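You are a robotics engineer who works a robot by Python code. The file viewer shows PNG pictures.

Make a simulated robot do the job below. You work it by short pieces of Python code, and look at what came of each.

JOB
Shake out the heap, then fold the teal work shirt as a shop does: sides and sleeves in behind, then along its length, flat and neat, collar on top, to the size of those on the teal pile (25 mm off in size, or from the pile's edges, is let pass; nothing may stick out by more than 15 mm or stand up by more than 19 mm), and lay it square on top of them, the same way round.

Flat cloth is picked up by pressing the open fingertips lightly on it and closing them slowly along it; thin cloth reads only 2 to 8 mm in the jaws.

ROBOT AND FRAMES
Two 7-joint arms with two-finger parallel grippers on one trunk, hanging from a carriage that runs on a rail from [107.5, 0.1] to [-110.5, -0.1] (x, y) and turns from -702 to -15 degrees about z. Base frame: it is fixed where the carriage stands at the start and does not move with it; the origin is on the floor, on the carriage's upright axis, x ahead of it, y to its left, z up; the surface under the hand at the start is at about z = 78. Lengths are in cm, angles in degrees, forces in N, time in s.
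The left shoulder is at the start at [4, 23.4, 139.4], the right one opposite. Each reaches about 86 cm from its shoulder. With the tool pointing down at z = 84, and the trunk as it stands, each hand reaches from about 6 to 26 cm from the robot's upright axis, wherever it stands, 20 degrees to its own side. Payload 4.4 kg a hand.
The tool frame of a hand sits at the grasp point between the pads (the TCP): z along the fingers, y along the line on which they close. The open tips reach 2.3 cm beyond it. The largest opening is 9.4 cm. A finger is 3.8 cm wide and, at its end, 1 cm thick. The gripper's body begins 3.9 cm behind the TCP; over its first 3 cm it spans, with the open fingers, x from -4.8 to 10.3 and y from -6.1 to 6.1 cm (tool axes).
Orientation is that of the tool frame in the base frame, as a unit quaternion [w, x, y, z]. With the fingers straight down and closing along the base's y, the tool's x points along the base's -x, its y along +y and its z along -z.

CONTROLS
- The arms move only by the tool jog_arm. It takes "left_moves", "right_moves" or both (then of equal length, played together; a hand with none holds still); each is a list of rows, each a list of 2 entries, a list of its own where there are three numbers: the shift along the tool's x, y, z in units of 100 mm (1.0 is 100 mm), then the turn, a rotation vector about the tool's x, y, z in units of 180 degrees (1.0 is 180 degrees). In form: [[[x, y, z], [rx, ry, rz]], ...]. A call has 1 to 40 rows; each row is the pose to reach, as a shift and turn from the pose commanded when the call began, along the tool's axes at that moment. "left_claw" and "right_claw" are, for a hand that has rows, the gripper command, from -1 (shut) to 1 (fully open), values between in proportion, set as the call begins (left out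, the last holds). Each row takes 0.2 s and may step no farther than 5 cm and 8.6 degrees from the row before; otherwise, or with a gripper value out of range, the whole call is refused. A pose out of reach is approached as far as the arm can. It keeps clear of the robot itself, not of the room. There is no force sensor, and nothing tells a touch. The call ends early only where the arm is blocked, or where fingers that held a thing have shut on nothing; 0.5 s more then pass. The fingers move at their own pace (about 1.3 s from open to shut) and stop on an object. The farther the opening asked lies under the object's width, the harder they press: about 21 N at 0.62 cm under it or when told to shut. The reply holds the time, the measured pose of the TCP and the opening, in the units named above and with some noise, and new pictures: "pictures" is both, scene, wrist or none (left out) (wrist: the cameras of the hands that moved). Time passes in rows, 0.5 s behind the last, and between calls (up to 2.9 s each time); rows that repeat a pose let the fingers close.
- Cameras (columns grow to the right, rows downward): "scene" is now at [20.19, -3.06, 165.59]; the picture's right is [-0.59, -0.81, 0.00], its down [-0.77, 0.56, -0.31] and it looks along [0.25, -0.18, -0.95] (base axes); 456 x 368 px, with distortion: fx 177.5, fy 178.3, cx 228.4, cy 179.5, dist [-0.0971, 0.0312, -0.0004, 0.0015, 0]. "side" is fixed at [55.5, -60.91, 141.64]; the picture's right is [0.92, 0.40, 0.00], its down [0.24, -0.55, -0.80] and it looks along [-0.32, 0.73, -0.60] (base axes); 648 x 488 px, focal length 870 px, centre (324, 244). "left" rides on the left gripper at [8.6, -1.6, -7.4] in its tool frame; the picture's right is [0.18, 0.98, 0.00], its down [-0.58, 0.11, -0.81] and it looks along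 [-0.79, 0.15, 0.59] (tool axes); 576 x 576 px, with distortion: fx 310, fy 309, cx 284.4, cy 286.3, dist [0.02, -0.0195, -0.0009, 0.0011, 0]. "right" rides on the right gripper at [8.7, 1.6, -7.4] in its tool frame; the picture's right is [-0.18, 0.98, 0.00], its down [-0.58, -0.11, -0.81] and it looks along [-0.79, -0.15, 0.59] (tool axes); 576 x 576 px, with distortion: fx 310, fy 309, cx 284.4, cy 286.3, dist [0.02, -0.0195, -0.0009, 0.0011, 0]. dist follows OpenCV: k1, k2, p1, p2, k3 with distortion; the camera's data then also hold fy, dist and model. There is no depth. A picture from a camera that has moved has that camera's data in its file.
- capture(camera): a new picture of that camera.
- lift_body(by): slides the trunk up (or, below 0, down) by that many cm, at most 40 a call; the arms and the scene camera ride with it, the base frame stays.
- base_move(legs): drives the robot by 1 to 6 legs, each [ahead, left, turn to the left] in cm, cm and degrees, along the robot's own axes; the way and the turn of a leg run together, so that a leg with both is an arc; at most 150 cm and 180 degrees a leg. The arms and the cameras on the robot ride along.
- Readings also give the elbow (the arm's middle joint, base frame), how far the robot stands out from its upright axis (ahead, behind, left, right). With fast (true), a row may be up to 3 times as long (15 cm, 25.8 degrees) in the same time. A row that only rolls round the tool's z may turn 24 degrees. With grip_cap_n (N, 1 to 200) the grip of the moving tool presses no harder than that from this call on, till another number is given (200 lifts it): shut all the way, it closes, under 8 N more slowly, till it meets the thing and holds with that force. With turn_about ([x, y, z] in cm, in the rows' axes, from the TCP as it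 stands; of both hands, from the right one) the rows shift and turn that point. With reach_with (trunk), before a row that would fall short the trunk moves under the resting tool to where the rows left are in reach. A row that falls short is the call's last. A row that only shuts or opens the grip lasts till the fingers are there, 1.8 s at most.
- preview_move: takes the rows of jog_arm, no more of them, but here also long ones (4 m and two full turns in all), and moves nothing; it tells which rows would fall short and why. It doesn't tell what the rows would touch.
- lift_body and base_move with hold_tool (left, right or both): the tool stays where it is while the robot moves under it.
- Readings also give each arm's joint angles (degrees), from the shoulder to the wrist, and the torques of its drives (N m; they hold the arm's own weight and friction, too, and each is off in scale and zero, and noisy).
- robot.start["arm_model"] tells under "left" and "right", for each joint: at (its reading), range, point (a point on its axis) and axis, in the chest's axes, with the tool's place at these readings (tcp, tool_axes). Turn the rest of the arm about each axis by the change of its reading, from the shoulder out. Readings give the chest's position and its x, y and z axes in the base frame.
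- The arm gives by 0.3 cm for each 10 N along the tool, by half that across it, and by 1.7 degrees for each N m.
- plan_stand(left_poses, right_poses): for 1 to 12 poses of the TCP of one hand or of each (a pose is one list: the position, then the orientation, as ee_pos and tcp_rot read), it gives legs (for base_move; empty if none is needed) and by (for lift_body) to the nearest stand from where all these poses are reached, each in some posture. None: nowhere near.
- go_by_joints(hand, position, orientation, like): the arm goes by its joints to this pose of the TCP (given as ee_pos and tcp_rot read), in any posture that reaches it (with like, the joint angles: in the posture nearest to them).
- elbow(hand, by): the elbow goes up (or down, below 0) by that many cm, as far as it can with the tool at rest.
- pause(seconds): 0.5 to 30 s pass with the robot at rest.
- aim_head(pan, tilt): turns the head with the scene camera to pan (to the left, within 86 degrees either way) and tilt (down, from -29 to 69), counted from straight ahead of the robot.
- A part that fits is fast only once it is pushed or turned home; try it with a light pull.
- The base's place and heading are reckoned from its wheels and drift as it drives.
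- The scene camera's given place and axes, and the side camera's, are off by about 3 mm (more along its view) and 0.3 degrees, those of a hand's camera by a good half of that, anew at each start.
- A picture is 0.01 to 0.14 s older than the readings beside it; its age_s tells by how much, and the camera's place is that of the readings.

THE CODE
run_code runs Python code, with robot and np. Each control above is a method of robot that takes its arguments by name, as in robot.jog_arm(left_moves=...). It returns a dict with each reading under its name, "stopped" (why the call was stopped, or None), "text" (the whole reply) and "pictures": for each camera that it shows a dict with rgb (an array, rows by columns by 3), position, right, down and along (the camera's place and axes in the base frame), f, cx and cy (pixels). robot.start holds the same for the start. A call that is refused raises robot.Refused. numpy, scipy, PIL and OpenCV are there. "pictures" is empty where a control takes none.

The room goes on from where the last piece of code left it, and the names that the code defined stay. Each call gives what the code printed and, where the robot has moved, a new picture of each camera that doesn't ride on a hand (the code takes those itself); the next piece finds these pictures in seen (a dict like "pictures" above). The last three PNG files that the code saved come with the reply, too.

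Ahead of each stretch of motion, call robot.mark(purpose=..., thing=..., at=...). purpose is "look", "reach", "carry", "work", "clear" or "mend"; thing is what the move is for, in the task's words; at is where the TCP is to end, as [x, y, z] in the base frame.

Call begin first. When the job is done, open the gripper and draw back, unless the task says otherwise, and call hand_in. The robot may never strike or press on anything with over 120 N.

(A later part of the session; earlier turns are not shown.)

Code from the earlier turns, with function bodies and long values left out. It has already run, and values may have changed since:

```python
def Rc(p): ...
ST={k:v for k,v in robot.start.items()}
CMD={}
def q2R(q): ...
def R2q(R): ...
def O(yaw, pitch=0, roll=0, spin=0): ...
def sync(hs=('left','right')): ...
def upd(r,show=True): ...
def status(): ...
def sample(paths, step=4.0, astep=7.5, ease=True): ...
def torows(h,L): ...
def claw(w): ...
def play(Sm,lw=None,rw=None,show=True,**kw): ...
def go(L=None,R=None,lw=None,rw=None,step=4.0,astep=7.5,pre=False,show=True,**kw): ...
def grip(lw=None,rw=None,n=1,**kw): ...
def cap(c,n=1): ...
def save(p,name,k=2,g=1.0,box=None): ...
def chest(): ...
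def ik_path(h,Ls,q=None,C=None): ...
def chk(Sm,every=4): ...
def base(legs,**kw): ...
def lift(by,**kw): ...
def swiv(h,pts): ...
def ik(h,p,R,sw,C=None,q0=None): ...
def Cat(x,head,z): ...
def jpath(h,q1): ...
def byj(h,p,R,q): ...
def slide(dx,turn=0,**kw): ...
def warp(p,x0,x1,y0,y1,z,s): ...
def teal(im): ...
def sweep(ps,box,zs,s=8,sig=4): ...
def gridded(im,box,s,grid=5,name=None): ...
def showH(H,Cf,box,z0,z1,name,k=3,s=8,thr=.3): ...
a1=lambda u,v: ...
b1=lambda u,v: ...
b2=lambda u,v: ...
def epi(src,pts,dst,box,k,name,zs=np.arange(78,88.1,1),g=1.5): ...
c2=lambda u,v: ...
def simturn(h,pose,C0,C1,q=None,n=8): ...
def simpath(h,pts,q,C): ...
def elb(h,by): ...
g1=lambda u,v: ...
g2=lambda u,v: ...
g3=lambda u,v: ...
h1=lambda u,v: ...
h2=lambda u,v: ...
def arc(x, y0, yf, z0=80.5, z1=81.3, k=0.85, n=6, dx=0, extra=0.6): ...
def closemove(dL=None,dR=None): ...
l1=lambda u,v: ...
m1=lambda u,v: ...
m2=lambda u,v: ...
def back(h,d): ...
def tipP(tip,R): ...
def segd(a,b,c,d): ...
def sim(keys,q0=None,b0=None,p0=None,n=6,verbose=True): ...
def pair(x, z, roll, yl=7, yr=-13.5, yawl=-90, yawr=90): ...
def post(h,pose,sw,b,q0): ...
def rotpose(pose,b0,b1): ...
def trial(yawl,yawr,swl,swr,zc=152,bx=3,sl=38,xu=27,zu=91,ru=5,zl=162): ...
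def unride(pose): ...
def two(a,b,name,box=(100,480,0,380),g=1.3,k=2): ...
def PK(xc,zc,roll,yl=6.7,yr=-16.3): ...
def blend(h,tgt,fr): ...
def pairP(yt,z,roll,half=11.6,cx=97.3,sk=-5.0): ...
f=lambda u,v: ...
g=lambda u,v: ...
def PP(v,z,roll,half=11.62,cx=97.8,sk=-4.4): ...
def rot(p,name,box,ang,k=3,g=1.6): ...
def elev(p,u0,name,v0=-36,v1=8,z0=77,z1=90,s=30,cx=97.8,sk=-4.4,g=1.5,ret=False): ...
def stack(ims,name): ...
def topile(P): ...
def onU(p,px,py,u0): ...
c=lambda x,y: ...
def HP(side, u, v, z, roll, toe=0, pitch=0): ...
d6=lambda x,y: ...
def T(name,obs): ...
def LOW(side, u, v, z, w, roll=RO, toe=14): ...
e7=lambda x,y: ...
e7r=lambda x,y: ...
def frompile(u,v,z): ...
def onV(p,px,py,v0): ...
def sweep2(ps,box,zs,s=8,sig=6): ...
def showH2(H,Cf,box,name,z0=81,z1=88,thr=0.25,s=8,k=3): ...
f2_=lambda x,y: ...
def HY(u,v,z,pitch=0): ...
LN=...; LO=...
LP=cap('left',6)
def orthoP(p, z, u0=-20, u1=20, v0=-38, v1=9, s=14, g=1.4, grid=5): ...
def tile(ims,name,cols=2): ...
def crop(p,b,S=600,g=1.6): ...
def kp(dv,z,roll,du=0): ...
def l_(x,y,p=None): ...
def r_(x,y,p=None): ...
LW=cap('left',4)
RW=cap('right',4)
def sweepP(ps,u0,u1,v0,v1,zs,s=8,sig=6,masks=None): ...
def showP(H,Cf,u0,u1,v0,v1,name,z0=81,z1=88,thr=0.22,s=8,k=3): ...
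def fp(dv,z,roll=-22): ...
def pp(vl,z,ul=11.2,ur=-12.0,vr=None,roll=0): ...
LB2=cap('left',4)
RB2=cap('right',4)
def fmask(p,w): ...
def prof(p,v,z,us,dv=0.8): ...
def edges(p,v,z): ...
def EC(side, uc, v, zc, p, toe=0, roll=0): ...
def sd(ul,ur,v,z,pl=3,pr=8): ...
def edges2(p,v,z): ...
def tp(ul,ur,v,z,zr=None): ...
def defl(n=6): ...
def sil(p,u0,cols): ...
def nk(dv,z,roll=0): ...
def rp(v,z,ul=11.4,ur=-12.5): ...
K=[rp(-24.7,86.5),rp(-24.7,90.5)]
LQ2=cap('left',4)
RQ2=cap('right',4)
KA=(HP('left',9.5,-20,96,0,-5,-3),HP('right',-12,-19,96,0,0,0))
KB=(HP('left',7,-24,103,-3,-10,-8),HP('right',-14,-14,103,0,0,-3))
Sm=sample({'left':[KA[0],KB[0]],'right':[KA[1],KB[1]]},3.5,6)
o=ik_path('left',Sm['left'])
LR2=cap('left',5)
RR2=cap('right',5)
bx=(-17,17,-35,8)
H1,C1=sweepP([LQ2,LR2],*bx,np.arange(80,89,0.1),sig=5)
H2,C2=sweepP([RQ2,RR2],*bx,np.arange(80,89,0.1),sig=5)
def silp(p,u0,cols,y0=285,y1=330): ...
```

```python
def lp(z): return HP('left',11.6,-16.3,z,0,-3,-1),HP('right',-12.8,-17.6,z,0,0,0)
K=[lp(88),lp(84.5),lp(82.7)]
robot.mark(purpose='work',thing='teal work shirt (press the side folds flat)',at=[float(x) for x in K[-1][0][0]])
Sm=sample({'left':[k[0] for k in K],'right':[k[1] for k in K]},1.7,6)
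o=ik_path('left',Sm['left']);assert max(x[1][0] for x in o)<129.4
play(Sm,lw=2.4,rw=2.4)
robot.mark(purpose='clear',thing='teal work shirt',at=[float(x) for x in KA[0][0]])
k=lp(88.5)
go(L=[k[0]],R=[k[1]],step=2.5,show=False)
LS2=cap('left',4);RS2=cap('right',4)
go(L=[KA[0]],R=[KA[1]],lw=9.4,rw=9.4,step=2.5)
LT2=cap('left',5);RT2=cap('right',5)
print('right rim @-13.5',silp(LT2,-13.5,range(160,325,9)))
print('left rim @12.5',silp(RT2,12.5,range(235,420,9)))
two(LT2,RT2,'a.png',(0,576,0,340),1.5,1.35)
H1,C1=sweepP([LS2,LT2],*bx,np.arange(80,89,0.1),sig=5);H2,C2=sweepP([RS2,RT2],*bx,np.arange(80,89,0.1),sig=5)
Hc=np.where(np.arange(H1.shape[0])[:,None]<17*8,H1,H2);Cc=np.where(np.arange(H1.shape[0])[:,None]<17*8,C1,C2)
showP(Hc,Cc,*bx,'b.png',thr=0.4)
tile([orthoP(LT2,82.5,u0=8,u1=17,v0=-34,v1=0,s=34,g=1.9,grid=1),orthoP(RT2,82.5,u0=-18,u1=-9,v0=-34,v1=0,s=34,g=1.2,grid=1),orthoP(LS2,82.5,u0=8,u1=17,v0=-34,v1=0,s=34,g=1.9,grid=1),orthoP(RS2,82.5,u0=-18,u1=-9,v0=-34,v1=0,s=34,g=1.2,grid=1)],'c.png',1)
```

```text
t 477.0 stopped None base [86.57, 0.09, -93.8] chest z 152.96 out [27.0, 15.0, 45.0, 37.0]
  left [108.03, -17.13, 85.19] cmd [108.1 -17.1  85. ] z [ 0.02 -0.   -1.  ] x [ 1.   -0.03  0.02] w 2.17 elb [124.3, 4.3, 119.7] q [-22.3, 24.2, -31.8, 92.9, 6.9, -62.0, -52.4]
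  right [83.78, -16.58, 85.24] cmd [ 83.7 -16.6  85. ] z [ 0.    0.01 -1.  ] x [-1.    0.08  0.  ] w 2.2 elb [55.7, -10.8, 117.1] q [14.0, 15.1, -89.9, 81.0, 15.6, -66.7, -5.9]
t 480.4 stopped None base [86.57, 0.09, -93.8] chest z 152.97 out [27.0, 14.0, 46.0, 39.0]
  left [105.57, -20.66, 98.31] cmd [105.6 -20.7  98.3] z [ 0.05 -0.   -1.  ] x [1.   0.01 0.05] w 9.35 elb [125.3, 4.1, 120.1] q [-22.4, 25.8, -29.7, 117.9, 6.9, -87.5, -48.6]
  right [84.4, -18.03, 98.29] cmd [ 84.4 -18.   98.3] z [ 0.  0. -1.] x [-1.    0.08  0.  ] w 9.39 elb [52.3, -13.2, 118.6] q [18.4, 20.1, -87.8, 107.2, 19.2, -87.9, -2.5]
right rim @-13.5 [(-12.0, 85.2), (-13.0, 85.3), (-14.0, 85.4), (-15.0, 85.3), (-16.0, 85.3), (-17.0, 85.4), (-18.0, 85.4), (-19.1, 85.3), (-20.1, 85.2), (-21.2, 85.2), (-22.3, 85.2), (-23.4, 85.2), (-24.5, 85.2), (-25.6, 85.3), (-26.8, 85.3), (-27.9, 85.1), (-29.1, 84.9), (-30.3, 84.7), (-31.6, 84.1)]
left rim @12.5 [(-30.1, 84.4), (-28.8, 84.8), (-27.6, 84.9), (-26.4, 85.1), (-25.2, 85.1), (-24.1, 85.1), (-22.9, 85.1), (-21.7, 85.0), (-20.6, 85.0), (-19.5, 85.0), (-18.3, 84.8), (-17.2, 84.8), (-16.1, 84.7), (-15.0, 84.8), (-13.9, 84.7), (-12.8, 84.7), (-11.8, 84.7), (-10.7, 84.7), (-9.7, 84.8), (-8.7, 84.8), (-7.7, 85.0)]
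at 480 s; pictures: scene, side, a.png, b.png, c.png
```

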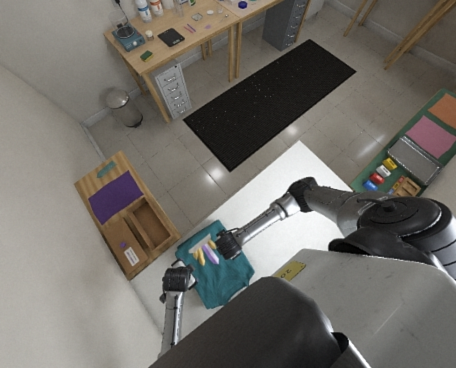

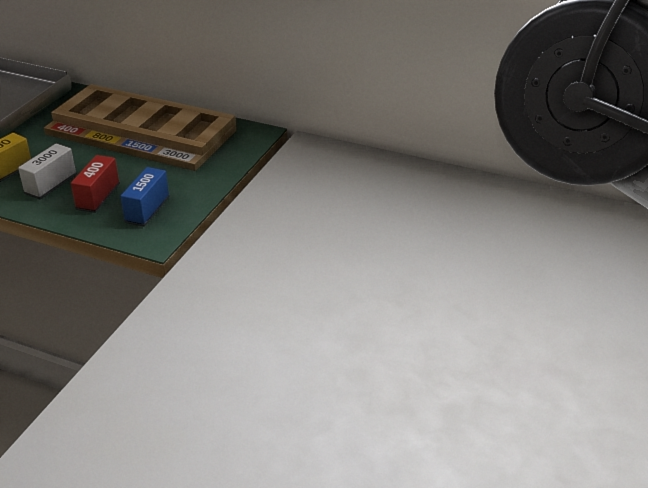

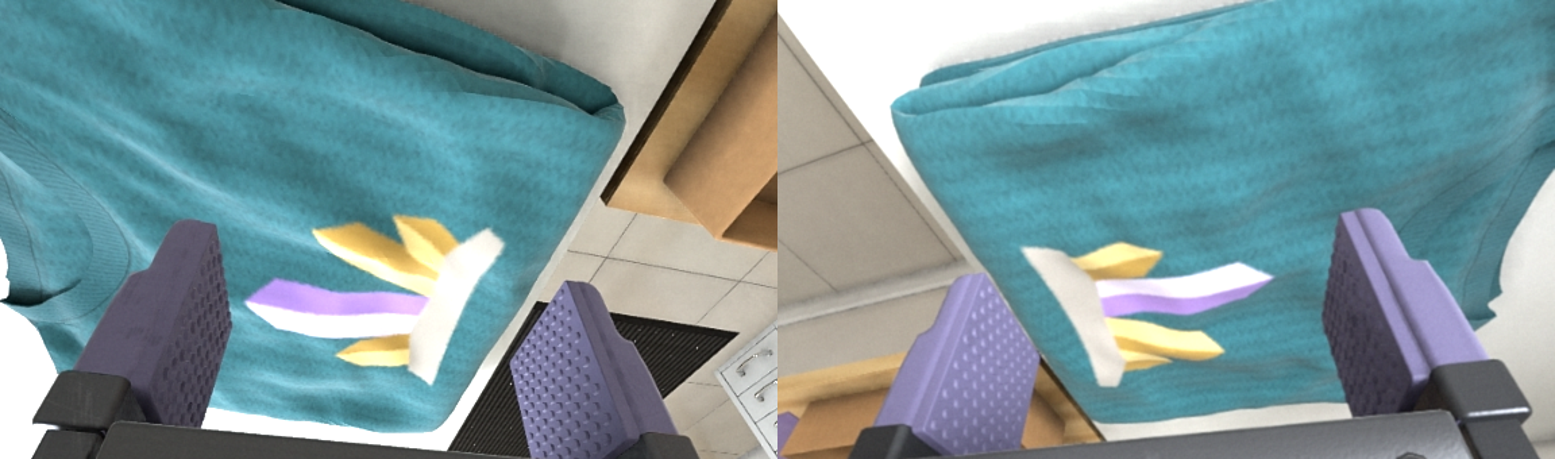

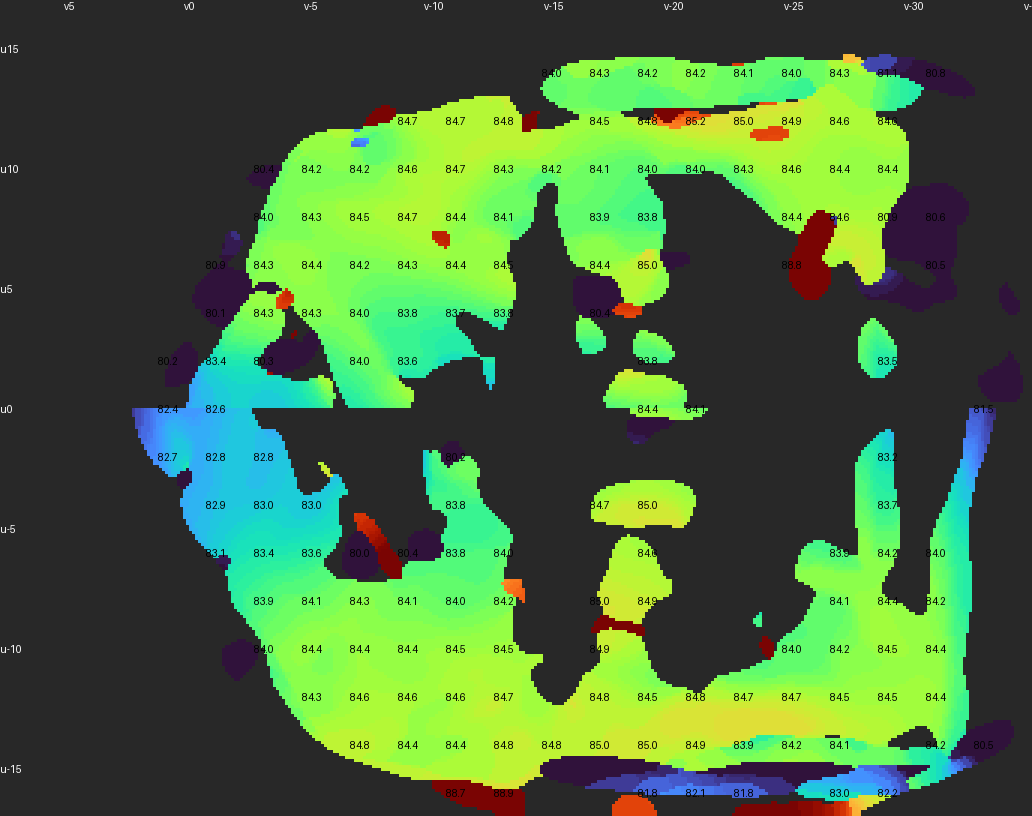

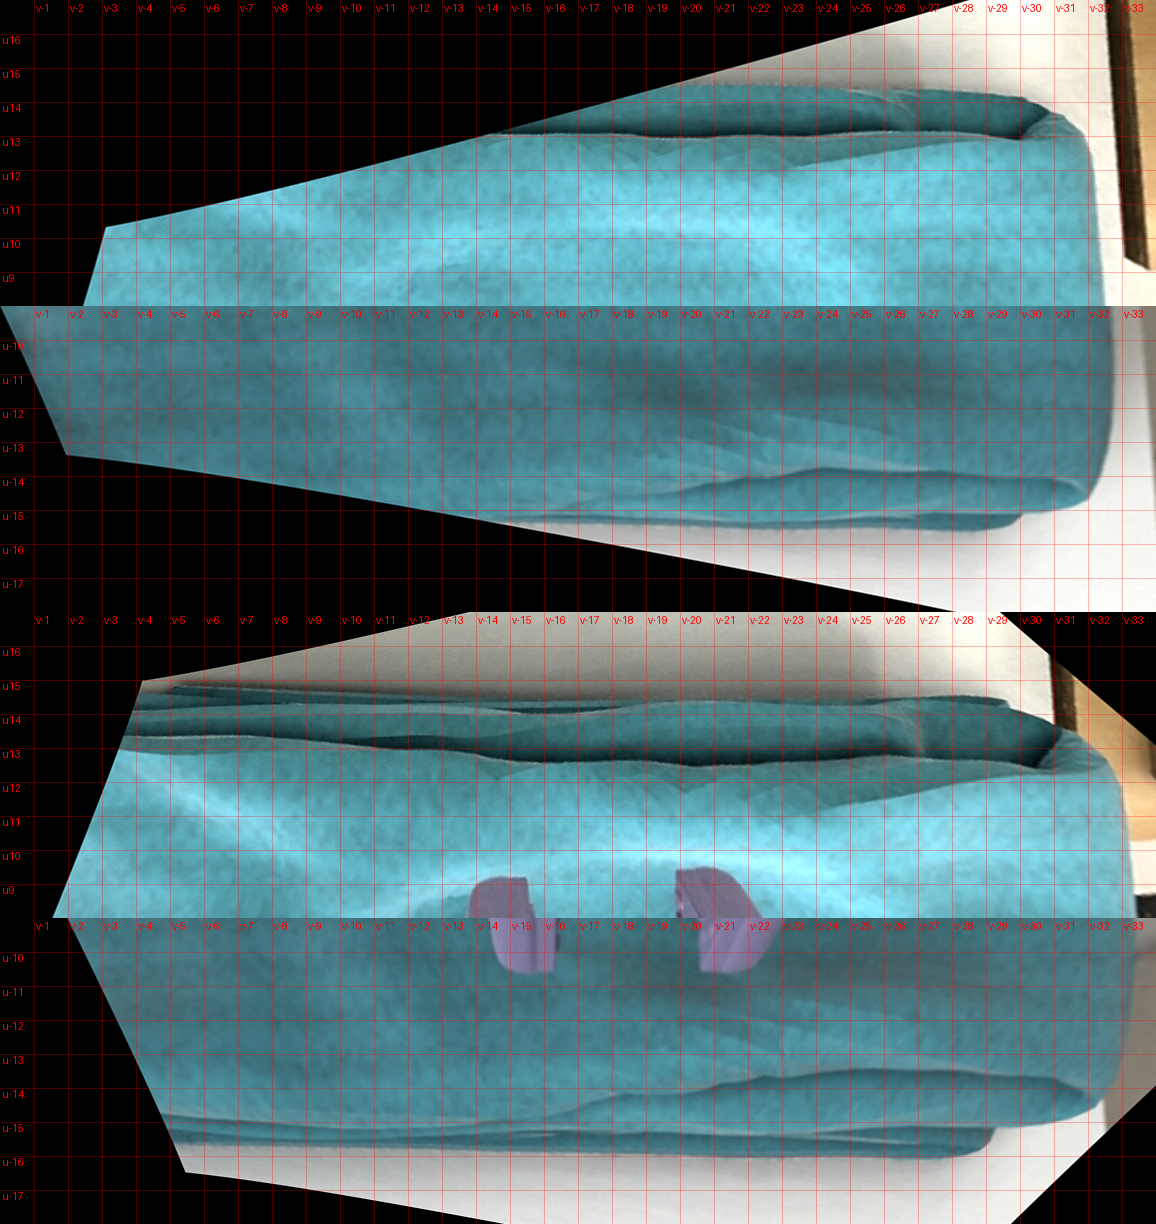

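```python
def toolpose(p,h='left'):
    s=1 if h=='left' else -1
    A=np.array([[0.18*s,0.98,0],[-0.58,0.11*s,-0.81],[-0.79,0.15*s,0.59]]).T
    u_,_,vt=np.linalg.svd(A);A=u_@vt
    B=np.array([p['right'],p['down'],p['along']]).T
    R=B@A.T;c=np.array([8.6,-1.6,-7.4]) if h=='left' else np.array([8.7,1.6,-7.4])
    return np.array(p['position'])-R@c,R
for nm,p in(('LN',LN),('LO',LO)):
    t,R=toolpose(p);print(nm,'tcp',topile(t),'z',R[:,2].round(2))
    for sy in(-1,1): print([topile(t+R@np.array([sx*1.9,sy*4.0,2.3])).tolist() for sx in(-1,1)])
tile([orthoP(LW,80.6,u0=-16,u1=17,v0=-36,v1=-26,s=30,g=1.9,grid=1),orthoP(RW,80.6,u0=-16,u1=17,v0=-36,v1=-26,s=30,g=1.5,grid=1),orthoP(LP,80.6,u0=-16,u1=17,v0=-36,v1=-26,s=30,g=1.9,grid=1),orthoP(LP,78.8,u0=-16,u1=17,v0=-36,v1=-26,s=30,g=1.9,grid=1)],'a.png',4)
```

```text
LN tcp [ -0.4 -38.7  82.3] z [ 0.02  0.21 -0.98]
[[-4.4, -40.1, 79.6], [-4.3, -36.3, 80.4]]
[[3.6, -40.1, 79.7], [3.7, -36.4, 80.5]]
LO tcp [ -0.4 -34.4  82.3] z [ 0.02  0.21 -0.98]
[[-4.4, -35.8, 79.7], [-4.4, -32.0, 80.5]]
[[3.6, -35.8, 79.7], [3.6, -32.1, 80.5]]
at 480 s; pictures: a.png
```

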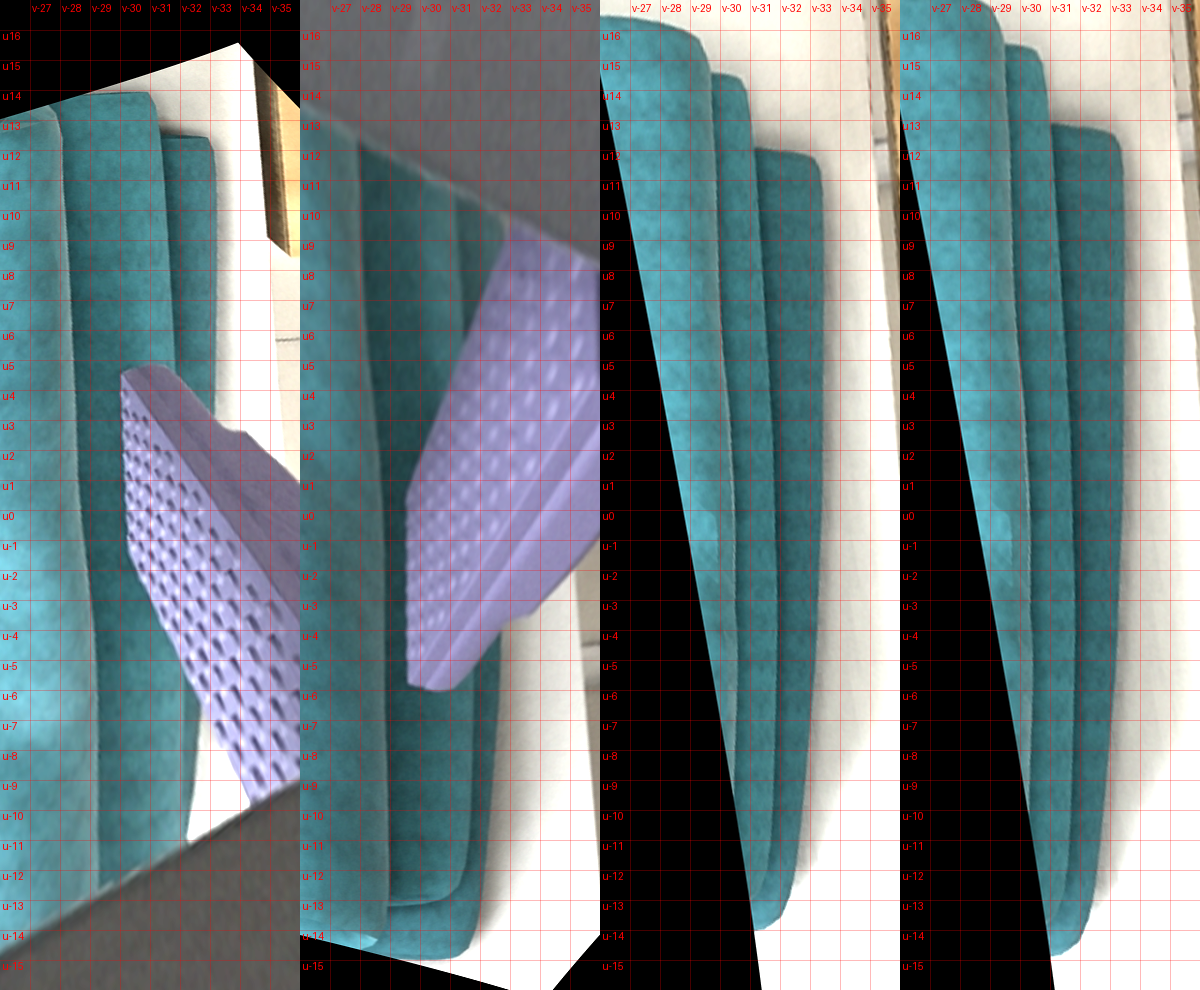

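```python
print(ST['trunk travel left (down, up)'])
up=min(12,float(ST['trunk travel left (down, up)'][1])-0.5)
robot.mark(purpose='clear',thing='teal work shirt',at=[float(CMD['left'][0][0]),float(CMD['left'][0][1]),float(CMD['left'][0][2]+up)])
lift(up)
LU2=cap('left',5);RU2=cap('right',5)
two(LU2,RU2,'a.png',(0,576,0,340),1.5,1.35)
tile([orthoP(LU2,83.5,s=16,g=1.7,grid=5),orthoP(RU2,83.5,s=16,g=1.3,grid=5)],'b.png')
```

```text
[-66.7, 10.3]
t 482.1 stopped None base [86.57, 0.09, -93.8] chest z 162.77 out [27.0, 14.0, 46.0, 39.0]
  left [105.6, -20.67, 108.06] cmd [105.6 -20.7 108.1] z [ 0.05 -0.   -1.  ] x [1.   0.01 0.05] w 9.35 elb [125.1, 4.3, 129.9] q [-22.7, 25.3, -29.2, 117.8, 6.6, -87.4, -49.2]
  right [84.42, -18.04, 108.04] cmd [ 84.4 -18.  108. ] z [ 0.  0. -1.] x [-1.    0.08  0.  ] w 9.39 elb [52.3, -13.5, 128.5] q [19.0, 20.0, -88.5, 107.0, 19.6, -87.6, -1.9]
at 482 s; pictures: scene, side, a.png, b.png
```

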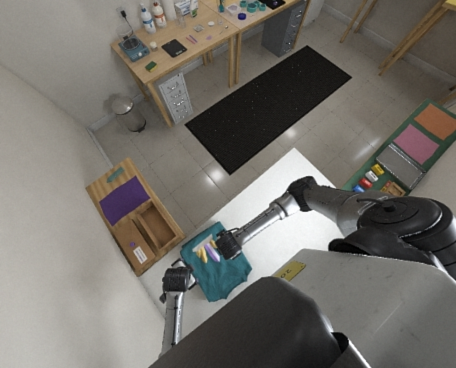

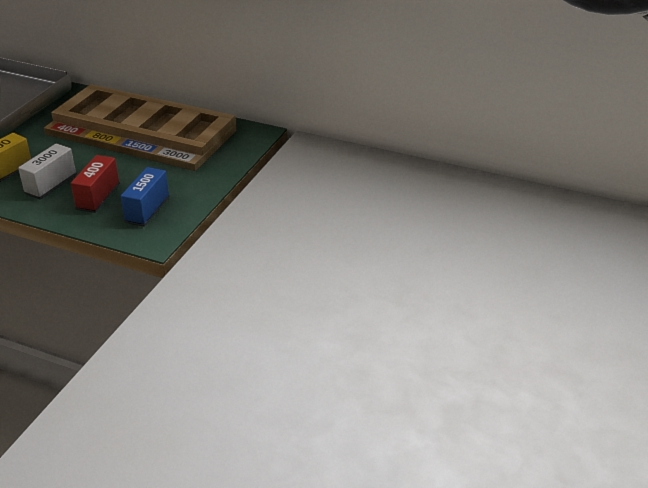

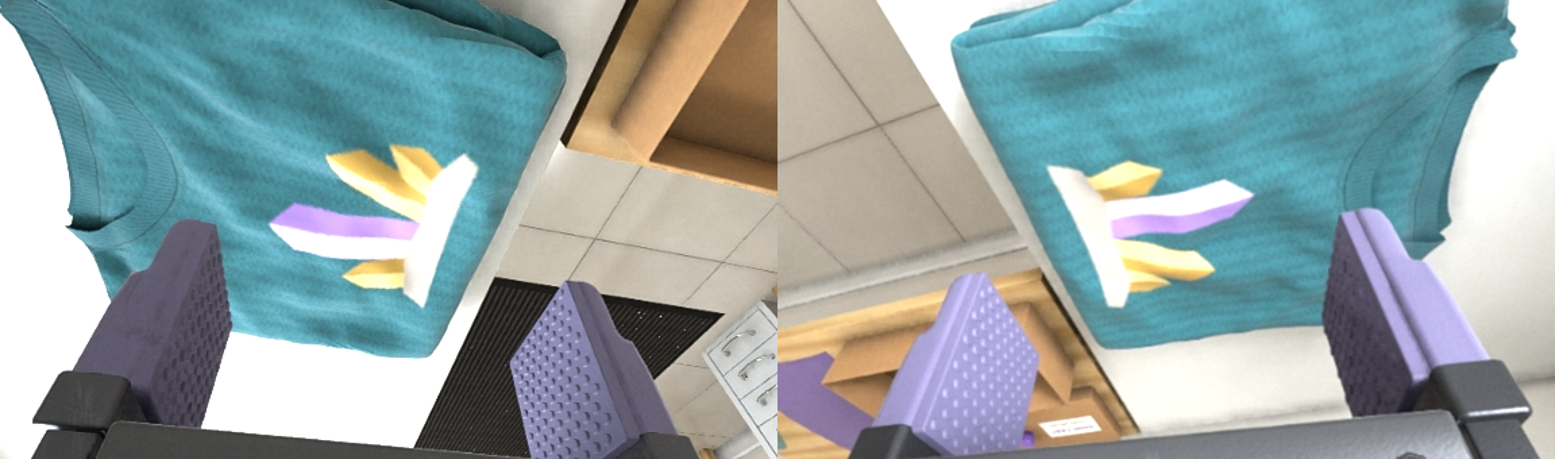

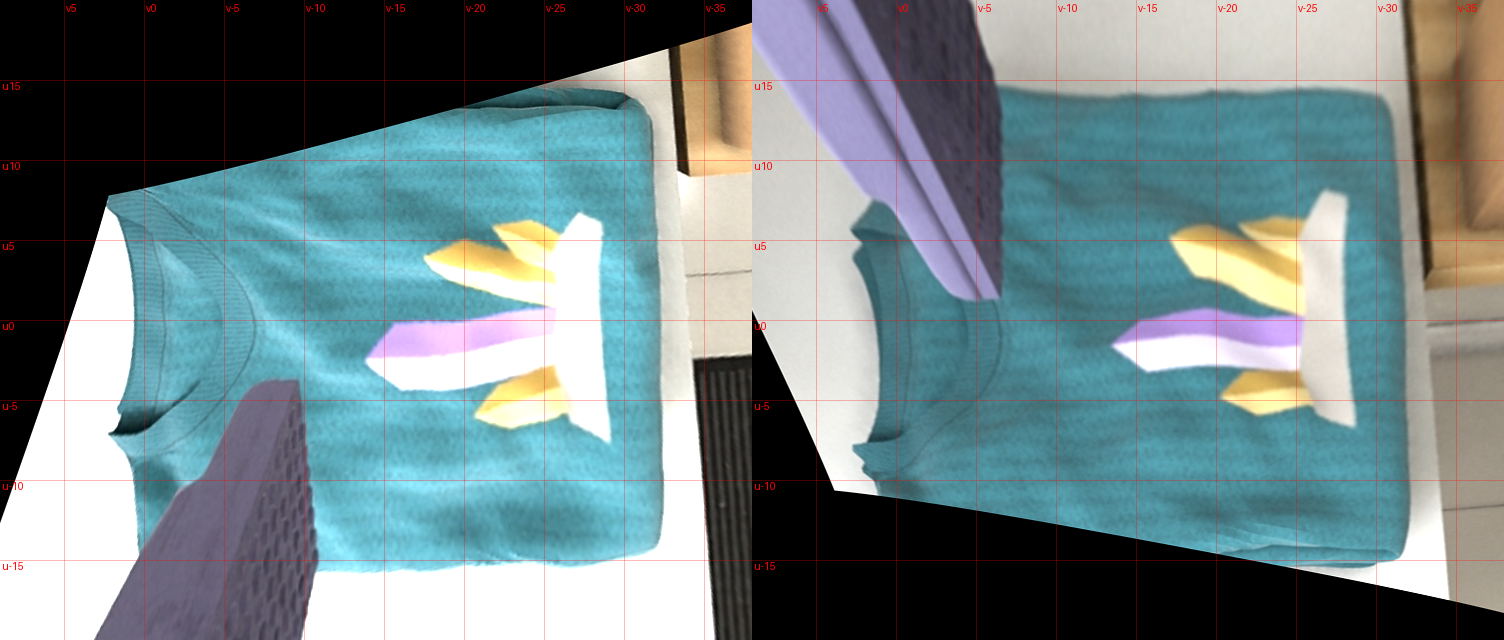

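Request:
hand_in()

```text
Handed in.
```

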